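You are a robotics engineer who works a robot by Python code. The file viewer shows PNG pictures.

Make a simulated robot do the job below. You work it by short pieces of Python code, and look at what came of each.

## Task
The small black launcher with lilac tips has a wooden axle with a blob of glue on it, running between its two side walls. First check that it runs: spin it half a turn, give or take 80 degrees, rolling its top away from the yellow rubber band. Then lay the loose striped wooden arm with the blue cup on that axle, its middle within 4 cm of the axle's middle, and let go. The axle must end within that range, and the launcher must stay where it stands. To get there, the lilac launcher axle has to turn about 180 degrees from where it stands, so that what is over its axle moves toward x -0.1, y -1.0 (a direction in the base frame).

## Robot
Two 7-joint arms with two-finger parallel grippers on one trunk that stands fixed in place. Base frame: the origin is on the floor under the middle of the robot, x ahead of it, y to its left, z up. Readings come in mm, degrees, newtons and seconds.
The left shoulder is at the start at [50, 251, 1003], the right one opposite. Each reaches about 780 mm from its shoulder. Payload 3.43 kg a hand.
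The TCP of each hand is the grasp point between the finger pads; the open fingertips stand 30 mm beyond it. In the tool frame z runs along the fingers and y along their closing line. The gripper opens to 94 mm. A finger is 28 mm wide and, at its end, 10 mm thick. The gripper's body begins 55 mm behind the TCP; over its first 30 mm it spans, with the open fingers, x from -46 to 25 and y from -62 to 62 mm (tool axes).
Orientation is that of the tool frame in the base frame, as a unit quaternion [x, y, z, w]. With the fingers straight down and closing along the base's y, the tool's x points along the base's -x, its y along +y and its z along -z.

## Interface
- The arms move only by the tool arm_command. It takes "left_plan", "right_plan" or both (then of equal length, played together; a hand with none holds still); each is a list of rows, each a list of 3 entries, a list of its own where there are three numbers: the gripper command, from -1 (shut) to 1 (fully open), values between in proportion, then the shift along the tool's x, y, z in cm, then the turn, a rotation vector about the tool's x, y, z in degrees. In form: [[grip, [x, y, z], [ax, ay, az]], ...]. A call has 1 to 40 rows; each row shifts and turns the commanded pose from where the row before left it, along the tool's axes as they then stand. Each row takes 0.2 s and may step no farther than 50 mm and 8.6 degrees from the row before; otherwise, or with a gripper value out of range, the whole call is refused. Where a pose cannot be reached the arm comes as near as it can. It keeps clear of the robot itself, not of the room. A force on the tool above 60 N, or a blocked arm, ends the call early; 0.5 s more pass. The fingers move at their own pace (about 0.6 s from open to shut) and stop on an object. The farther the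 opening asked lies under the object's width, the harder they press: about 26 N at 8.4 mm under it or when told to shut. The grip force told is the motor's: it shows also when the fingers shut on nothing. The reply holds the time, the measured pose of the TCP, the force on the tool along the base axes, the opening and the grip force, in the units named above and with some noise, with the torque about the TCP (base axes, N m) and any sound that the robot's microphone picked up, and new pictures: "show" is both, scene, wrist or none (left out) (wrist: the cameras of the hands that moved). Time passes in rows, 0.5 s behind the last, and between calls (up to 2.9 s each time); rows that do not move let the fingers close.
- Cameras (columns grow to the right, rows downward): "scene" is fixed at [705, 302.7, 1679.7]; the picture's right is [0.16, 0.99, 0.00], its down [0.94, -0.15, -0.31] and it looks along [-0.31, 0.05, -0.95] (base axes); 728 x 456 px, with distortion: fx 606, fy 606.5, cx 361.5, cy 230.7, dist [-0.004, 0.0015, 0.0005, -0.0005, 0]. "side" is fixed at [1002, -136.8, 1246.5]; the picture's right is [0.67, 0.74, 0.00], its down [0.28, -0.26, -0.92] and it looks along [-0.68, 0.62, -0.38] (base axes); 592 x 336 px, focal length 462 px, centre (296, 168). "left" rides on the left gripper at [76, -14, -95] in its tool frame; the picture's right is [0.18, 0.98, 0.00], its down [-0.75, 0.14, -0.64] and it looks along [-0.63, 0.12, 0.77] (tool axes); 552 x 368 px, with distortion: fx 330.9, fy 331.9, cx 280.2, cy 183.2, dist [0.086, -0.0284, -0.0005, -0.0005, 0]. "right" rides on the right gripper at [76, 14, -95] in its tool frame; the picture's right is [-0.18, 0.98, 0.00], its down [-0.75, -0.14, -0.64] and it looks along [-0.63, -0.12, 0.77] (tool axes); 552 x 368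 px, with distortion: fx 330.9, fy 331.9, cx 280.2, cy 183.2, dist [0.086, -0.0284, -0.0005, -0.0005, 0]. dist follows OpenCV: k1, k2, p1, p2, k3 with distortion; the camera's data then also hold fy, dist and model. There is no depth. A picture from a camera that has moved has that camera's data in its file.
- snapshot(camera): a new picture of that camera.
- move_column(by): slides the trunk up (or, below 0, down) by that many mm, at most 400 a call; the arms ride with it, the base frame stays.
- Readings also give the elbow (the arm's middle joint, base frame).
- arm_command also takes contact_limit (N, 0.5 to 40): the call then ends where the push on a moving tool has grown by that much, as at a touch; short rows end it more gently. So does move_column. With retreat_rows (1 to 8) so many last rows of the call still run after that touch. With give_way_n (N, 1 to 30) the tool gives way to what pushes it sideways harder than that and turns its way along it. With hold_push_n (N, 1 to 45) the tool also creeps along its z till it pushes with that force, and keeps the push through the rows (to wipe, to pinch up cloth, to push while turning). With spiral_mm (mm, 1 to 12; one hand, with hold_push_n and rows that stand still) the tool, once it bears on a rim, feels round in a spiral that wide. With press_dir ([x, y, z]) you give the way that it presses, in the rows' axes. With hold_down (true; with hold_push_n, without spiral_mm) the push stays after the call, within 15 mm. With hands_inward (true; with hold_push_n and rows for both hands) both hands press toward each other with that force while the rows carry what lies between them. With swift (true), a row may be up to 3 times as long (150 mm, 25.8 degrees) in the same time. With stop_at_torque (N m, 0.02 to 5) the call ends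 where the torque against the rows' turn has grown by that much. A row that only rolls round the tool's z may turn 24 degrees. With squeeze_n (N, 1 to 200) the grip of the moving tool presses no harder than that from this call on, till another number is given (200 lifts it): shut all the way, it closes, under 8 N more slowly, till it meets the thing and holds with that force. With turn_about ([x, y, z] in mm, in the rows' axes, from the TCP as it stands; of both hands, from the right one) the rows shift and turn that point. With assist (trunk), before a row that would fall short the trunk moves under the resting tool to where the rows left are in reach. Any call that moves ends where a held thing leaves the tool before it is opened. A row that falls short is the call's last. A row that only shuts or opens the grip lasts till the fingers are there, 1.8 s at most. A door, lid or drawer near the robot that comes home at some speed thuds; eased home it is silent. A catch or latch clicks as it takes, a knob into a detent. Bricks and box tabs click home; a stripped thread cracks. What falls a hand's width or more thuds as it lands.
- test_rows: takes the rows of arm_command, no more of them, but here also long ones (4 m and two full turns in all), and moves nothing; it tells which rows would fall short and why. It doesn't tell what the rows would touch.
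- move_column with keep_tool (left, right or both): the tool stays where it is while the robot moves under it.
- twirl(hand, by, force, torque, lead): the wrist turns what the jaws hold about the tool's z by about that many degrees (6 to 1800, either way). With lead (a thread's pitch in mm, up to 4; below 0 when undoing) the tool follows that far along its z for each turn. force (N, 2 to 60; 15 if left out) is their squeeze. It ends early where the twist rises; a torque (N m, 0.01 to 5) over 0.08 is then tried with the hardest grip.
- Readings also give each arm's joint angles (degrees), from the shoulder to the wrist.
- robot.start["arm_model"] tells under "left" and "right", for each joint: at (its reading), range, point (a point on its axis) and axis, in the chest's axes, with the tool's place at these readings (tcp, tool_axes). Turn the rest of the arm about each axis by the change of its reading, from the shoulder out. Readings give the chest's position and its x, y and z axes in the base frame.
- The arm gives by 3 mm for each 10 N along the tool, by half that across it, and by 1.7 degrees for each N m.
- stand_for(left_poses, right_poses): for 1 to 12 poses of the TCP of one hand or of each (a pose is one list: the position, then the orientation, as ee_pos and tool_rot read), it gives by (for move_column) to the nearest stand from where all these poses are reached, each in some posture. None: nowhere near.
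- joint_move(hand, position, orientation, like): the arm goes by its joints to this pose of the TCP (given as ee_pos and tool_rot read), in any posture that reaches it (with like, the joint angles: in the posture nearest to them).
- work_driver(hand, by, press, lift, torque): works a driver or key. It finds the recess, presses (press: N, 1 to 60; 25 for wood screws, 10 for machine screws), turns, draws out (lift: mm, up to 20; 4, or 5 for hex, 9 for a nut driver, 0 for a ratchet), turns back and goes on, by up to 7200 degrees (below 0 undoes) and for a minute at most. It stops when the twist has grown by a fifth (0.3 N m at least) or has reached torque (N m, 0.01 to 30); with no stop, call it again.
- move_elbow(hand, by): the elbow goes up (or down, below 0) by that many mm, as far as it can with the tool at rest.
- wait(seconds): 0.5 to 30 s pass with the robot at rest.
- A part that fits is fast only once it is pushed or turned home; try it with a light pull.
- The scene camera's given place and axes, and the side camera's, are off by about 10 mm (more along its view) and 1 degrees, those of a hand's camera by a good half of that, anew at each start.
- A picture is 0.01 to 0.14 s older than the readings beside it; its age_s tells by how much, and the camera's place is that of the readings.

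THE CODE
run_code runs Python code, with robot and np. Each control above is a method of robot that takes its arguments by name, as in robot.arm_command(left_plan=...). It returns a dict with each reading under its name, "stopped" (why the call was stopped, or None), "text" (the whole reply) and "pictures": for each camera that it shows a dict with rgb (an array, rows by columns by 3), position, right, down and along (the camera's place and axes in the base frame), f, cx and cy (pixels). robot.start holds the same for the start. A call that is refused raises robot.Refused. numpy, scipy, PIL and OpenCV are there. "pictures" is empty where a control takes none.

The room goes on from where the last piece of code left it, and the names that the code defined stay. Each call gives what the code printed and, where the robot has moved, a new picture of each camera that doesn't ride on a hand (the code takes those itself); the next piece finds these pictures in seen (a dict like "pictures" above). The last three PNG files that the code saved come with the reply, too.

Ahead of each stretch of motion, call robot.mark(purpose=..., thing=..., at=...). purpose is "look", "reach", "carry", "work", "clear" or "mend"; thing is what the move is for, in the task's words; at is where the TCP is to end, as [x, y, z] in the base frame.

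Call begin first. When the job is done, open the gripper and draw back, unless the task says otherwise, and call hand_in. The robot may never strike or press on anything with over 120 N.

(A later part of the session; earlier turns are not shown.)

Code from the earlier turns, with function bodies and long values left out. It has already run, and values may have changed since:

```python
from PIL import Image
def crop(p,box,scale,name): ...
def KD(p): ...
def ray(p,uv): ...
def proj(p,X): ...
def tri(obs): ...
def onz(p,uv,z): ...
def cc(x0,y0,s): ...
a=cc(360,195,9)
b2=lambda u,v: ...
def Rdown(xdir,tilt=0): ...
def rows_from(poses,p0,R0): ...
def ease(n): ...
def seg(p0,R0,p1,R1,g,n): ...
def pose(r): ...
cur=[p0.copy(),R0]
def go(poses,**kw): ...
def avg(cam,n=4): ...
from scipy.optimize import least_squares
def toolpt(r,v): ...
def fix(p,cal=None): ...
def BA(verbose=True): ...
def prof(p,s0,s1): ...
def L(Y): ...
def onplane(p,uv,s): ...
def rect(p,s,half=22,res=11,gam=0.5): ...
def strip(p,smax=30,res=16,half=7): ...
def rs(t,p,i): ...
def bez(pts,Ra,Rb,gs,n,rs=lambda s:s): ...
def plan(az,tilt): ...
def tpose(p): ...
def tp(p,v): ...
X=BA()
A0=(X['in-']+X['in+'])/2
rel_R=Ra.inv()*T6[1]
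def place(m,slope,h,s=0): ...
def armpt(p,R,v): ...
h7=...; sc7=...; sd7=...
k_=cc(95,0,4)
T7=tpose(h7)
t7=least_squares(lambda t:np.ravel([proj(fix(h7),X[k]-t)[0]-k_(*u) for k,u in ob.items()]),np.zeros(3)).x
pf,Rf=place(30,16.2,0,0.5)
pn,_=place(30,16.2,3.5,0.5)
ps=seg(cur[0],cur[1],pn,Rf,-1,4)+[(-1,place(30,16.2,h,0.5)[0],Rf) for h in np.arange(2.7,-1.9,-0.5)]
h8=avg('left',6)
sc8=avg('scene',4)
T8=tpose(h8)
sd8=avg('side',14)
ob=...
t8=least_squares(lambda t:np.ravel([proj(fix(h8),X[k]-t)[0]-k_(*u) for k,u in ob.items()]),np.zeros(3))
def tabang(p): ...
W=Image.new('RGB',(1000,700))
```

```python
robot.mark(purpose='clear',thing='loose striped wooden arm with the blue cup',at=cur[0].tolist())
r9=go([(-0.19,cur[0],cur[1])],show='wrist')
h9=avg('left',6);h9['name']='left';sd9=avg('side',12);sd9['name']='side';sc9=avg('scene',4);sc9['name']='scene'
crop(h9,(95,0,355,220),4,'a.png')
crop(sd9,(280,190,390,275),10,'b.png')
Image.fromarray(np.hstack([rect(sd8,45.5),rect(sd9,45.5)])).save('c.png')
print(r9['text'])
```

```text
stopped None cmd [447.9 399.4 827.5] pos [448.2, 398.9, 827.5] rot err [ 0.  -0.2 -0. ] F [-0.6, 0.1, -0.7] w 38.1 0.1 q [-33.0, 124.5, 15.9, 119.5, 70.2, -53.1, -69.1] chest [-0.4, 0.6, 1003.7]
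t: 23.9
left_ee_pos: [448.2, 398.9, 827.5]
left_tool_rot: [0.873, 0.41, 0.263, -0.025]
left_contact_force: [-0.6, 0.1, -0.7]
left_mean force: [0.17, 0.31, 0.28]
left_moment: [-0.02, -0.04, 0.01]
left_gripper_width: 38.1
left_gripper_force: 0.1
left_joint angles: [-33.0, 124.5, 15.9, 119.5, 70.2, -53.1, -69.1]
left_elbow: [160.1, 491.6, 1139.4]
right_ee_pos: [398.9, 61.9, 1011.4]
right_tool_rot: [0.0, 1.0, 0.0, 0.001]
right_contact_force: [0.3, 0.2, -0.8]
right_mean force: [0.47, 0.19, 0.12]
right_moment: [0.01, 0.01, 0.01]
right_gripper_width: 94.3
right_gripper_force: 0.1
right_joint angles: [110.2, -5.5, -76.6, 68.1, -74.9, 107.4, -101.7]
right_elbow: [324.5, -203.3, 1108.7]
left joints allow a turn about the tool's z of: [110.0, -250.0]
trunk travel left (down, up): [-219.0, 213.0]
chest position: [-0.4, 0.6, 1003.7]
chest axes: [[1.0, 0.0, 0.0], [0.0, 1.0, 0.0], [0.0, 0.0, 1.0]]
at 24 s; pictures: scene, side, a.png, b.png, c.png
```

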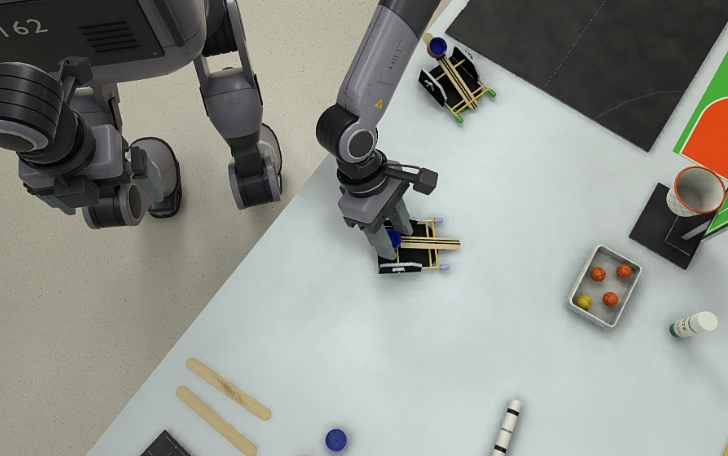

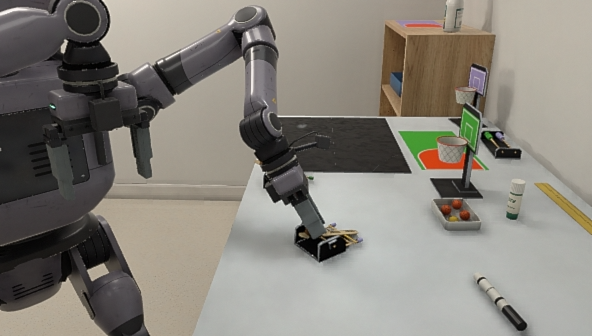

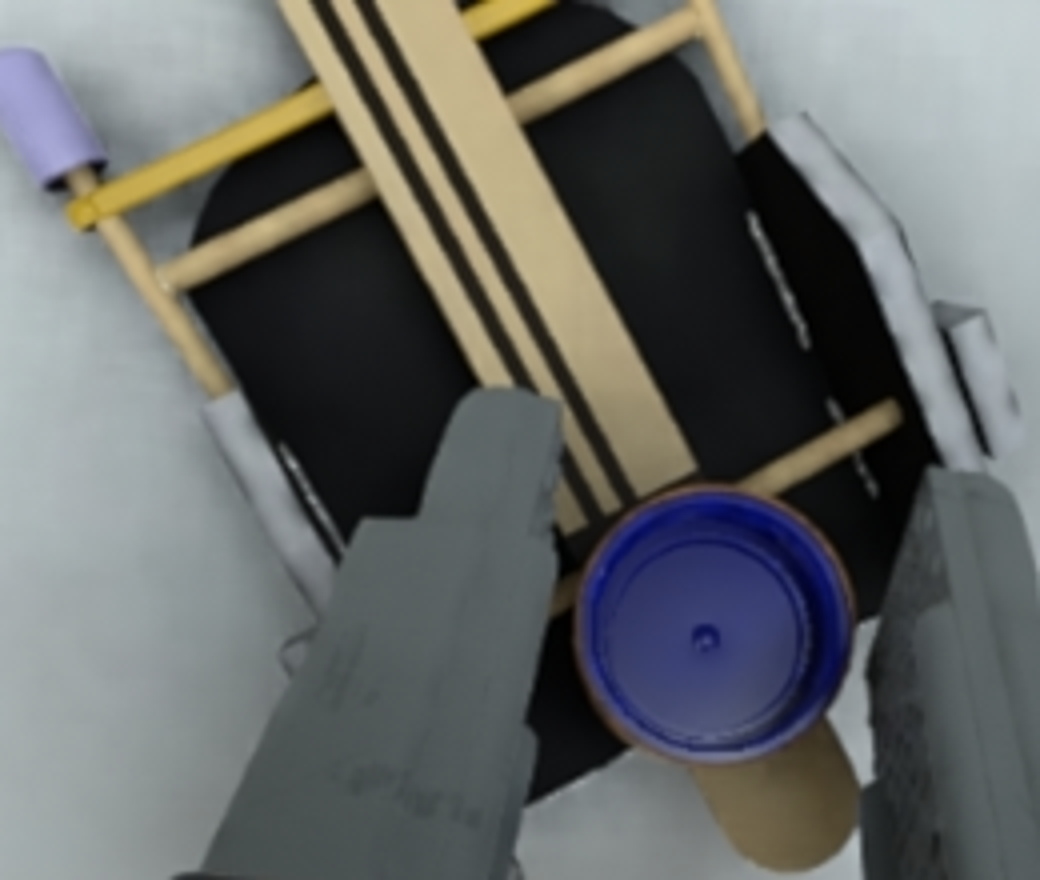

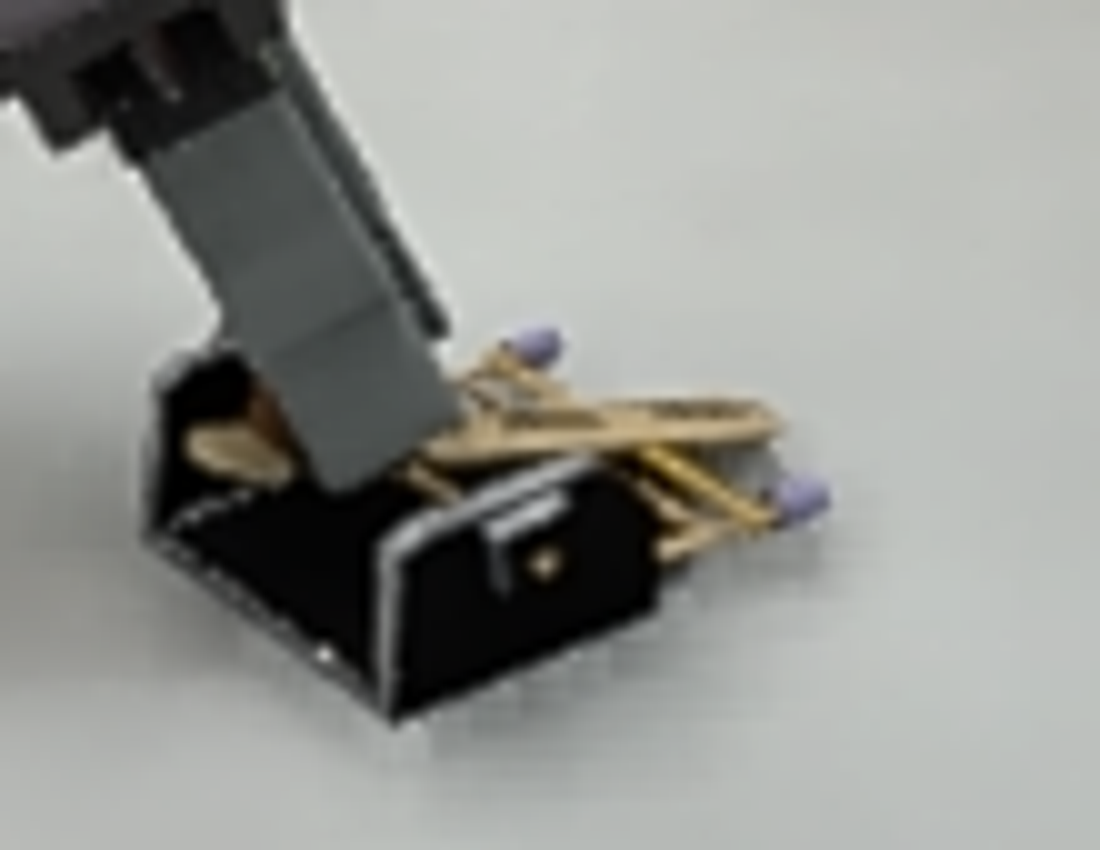

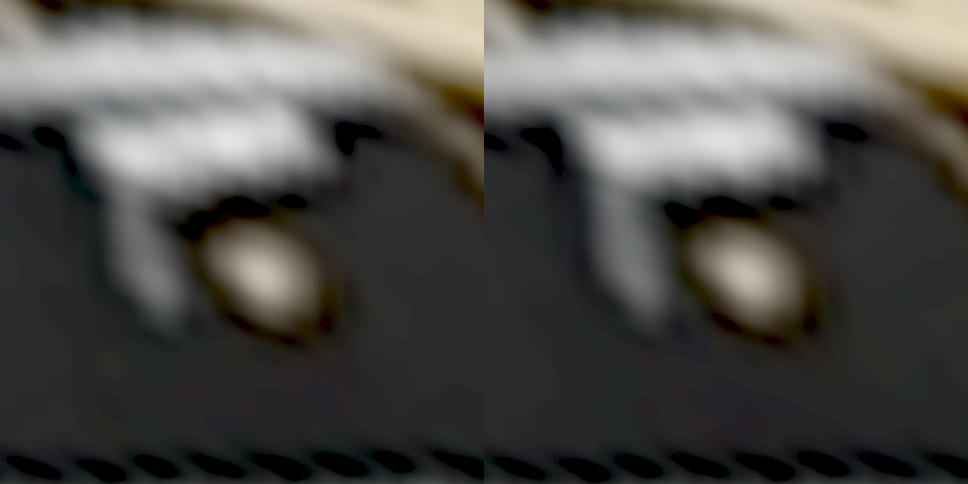

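```python
nrm=(cur[1]*rel_R.inv()).apply([0,0,1]);back=-cur[1].apply([0,0,1])
dirn=(nrm+back)/np.linalg.norm(nrm+back)
pe=cur[0]+dirn*70+back*60
robot.mark(purpose='clear',thing='loose striped wooden arm with the blue cup',at=pe.tolist())
r10=go(bez([cur[0],cur[0]+dirn*50,pe],cur[1],cur[1],lambda s:-0.19 if s<0.45 else 1,9),show='wrist')
h10=avg('left',6);h10['name']='left';sd10=avg('side',12);sd10['name']='side';sc10=avg('scene',6);sc10['name']='scene'
crop(h10,(130,0,430,240),4,'a.png')
crop(sd10,(280,190,390,275),10,'b.png')
crop(sc10,(360,195,480,290),9,'c.png')
```

```text
stopped None cmd [406.6 384.5 947.6] pos [406.4, 384.0, 948.7] rot err [-0.  -0.1 -0.1] F [0.4, 0.2, 0.3] w 94.0 0.0 q [-7.4, 123.1, 15.9, 125.1, 90.4, -68.1, -82.1] chest [-0.4, 0.6, 1003.7]
at 26 s; pictures: scene, side, a.png, b.png, c.png
```

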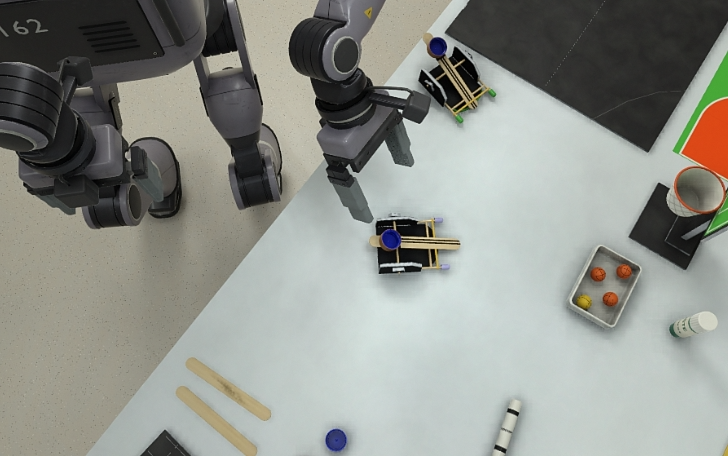

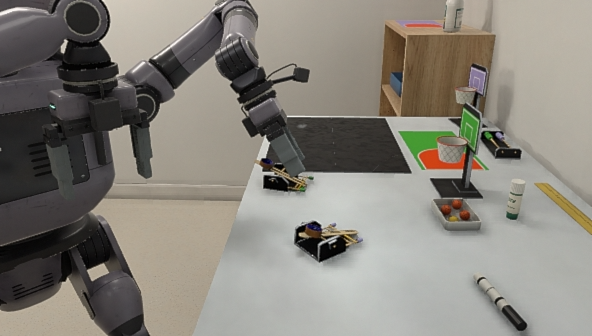

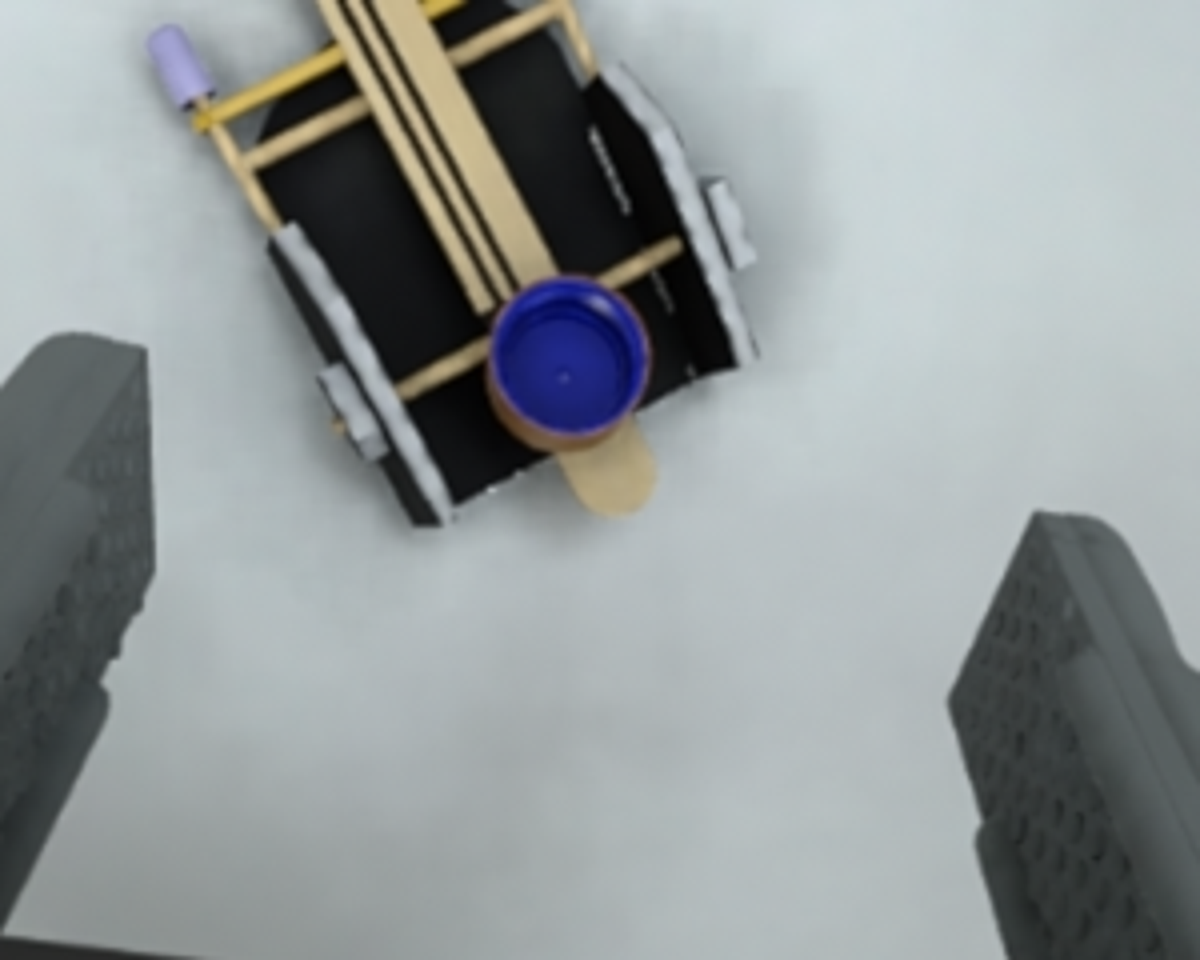

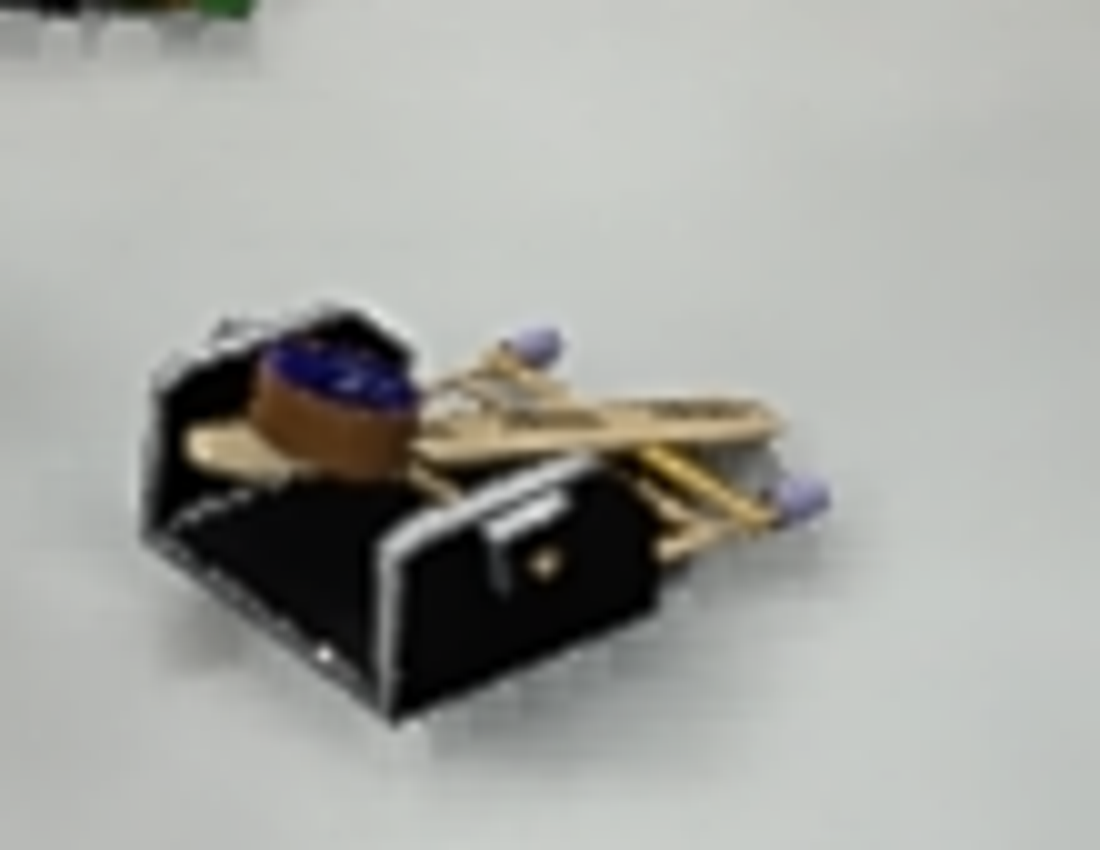

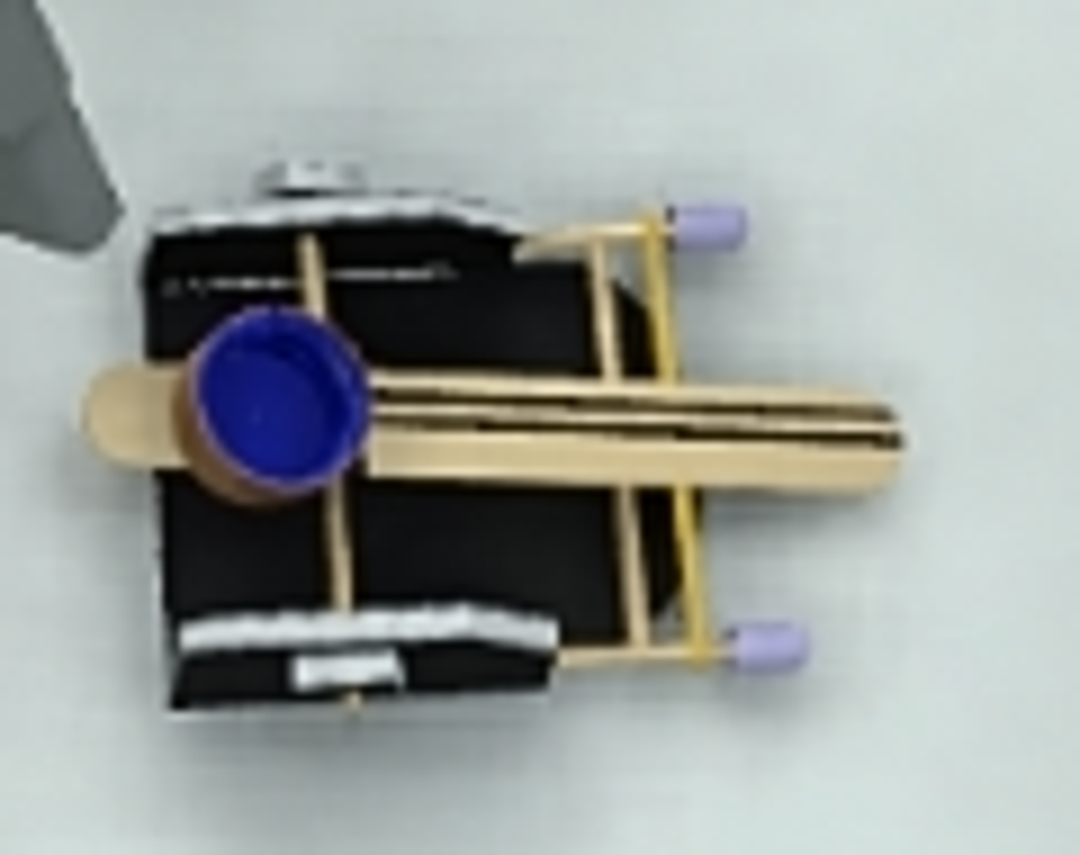

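```python
robot.wait(seconds=3)
h11=avg('left',6);h11['name']='left';sd11=avg('side',12);sd11['name']='side'
m_=cc(130,0,4);n_=cc(280,190,10)
F=lambda o:tri([(fix(p),u) for p,u in o])
tail=F([(sc10,a(83,412)),(sd10,n_(195,455)),(h10,m_(635,511))]);nose=F([(sc10,a(903,443)),(sd10,n_(770,420))])
i0=F([(sc10,a(310,238)),(h10,m_(400,392))]);t1=F([(sc10,a(350,703)),(sd10,n_(545,563))])
la=F([(sc10,a(711,226)),(sd10,n_(536,346)),(h10,m_(181,67))]);lb=F([(sc10,a(771,646)),(sd10,n_(802,498))])
mid=(tail[0]+nose[0])/2
print('tail',tail,'nose',nose,'len',np.linalg.norm(tail[0]-nose[0]),'mid rel',L(mid),np.linalg.norm(mid-A0))
print('launcher shift',la[0]-X['lilA'],lb[0]-X['lilB'],t1[0]-X['tip+'])
print(tabang(sd9),tabang(sd10),tabang(sd11))
W=Image.new('RGB',(1120,560))
for i,p in enumerate((h10,h11)): W.paste(Image.fromarray(p['rgb']).crop((190,0,330,140)).resize((560,560),Image.BICUBIC),(560*i,0))
W.save('a.png')
```

```text
tail (array([449.7, 368.1, 801. ]), [0.6, 1.6, 1.8]) nose (array([464.7, 512.2, 757.9]), [0.2, 0.2]) len 151.1758332282701 mid rel [-0.9 29.8 -7.9] 30.848378109524578
launcher shift [ 0.8 -1.   0.9] [ 0.4 -0.5  0.5] [-0.6 -0.  -0.3]
(np.float64(200.19046459694076), np.float64(161.76562228901165), np.float64(28.628133742362426)) (np.float64(200.8123834962033), np.float64(162.5103189077088), np.float64(28.543529842396453)) (np.float64(200.83526096007986), np.float64(162.46804806486566), np.float64(28.525504204018134))
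at 29 s; pictures: scene, side, a.png
```

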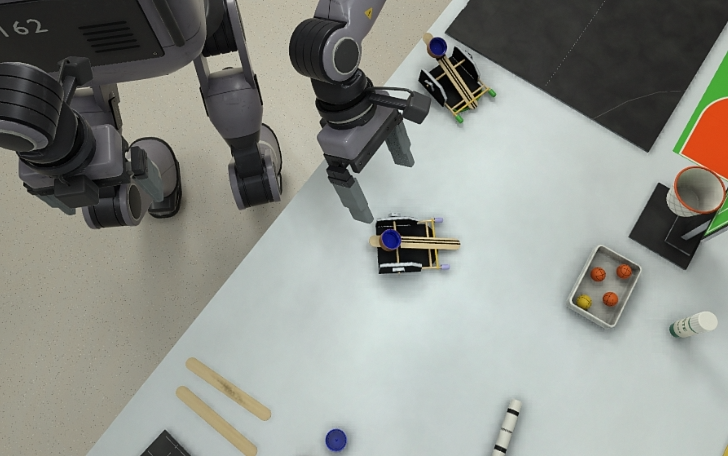

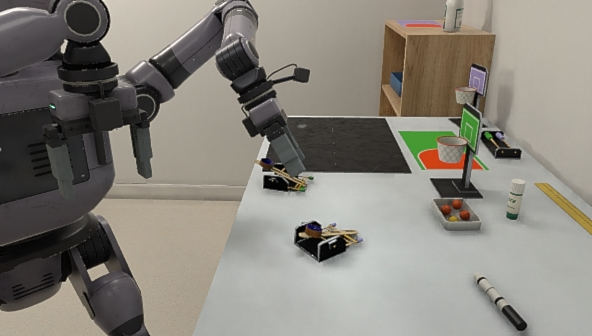

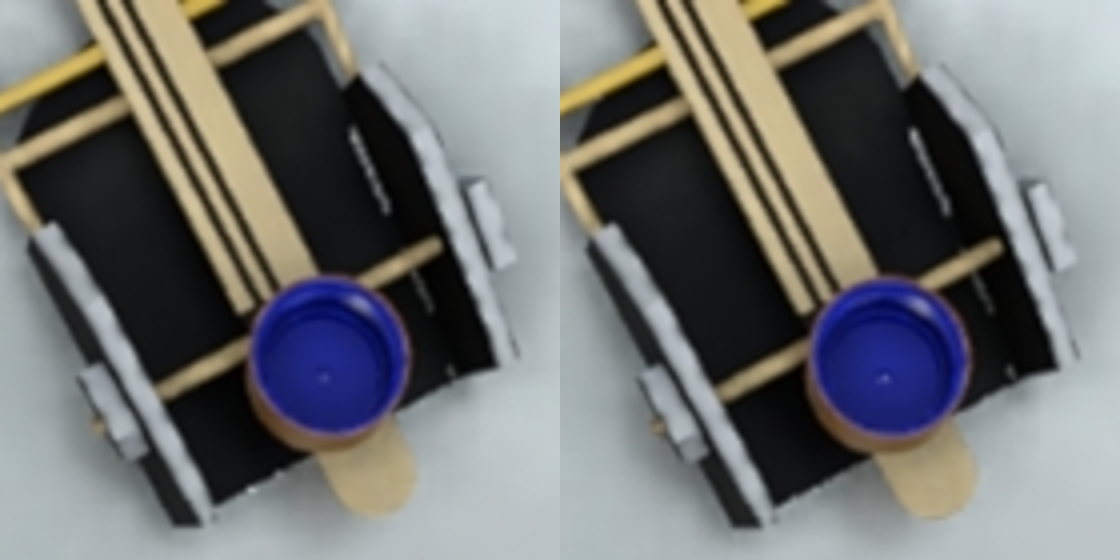

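Request:
hand_in()

```text
Handed in.
```

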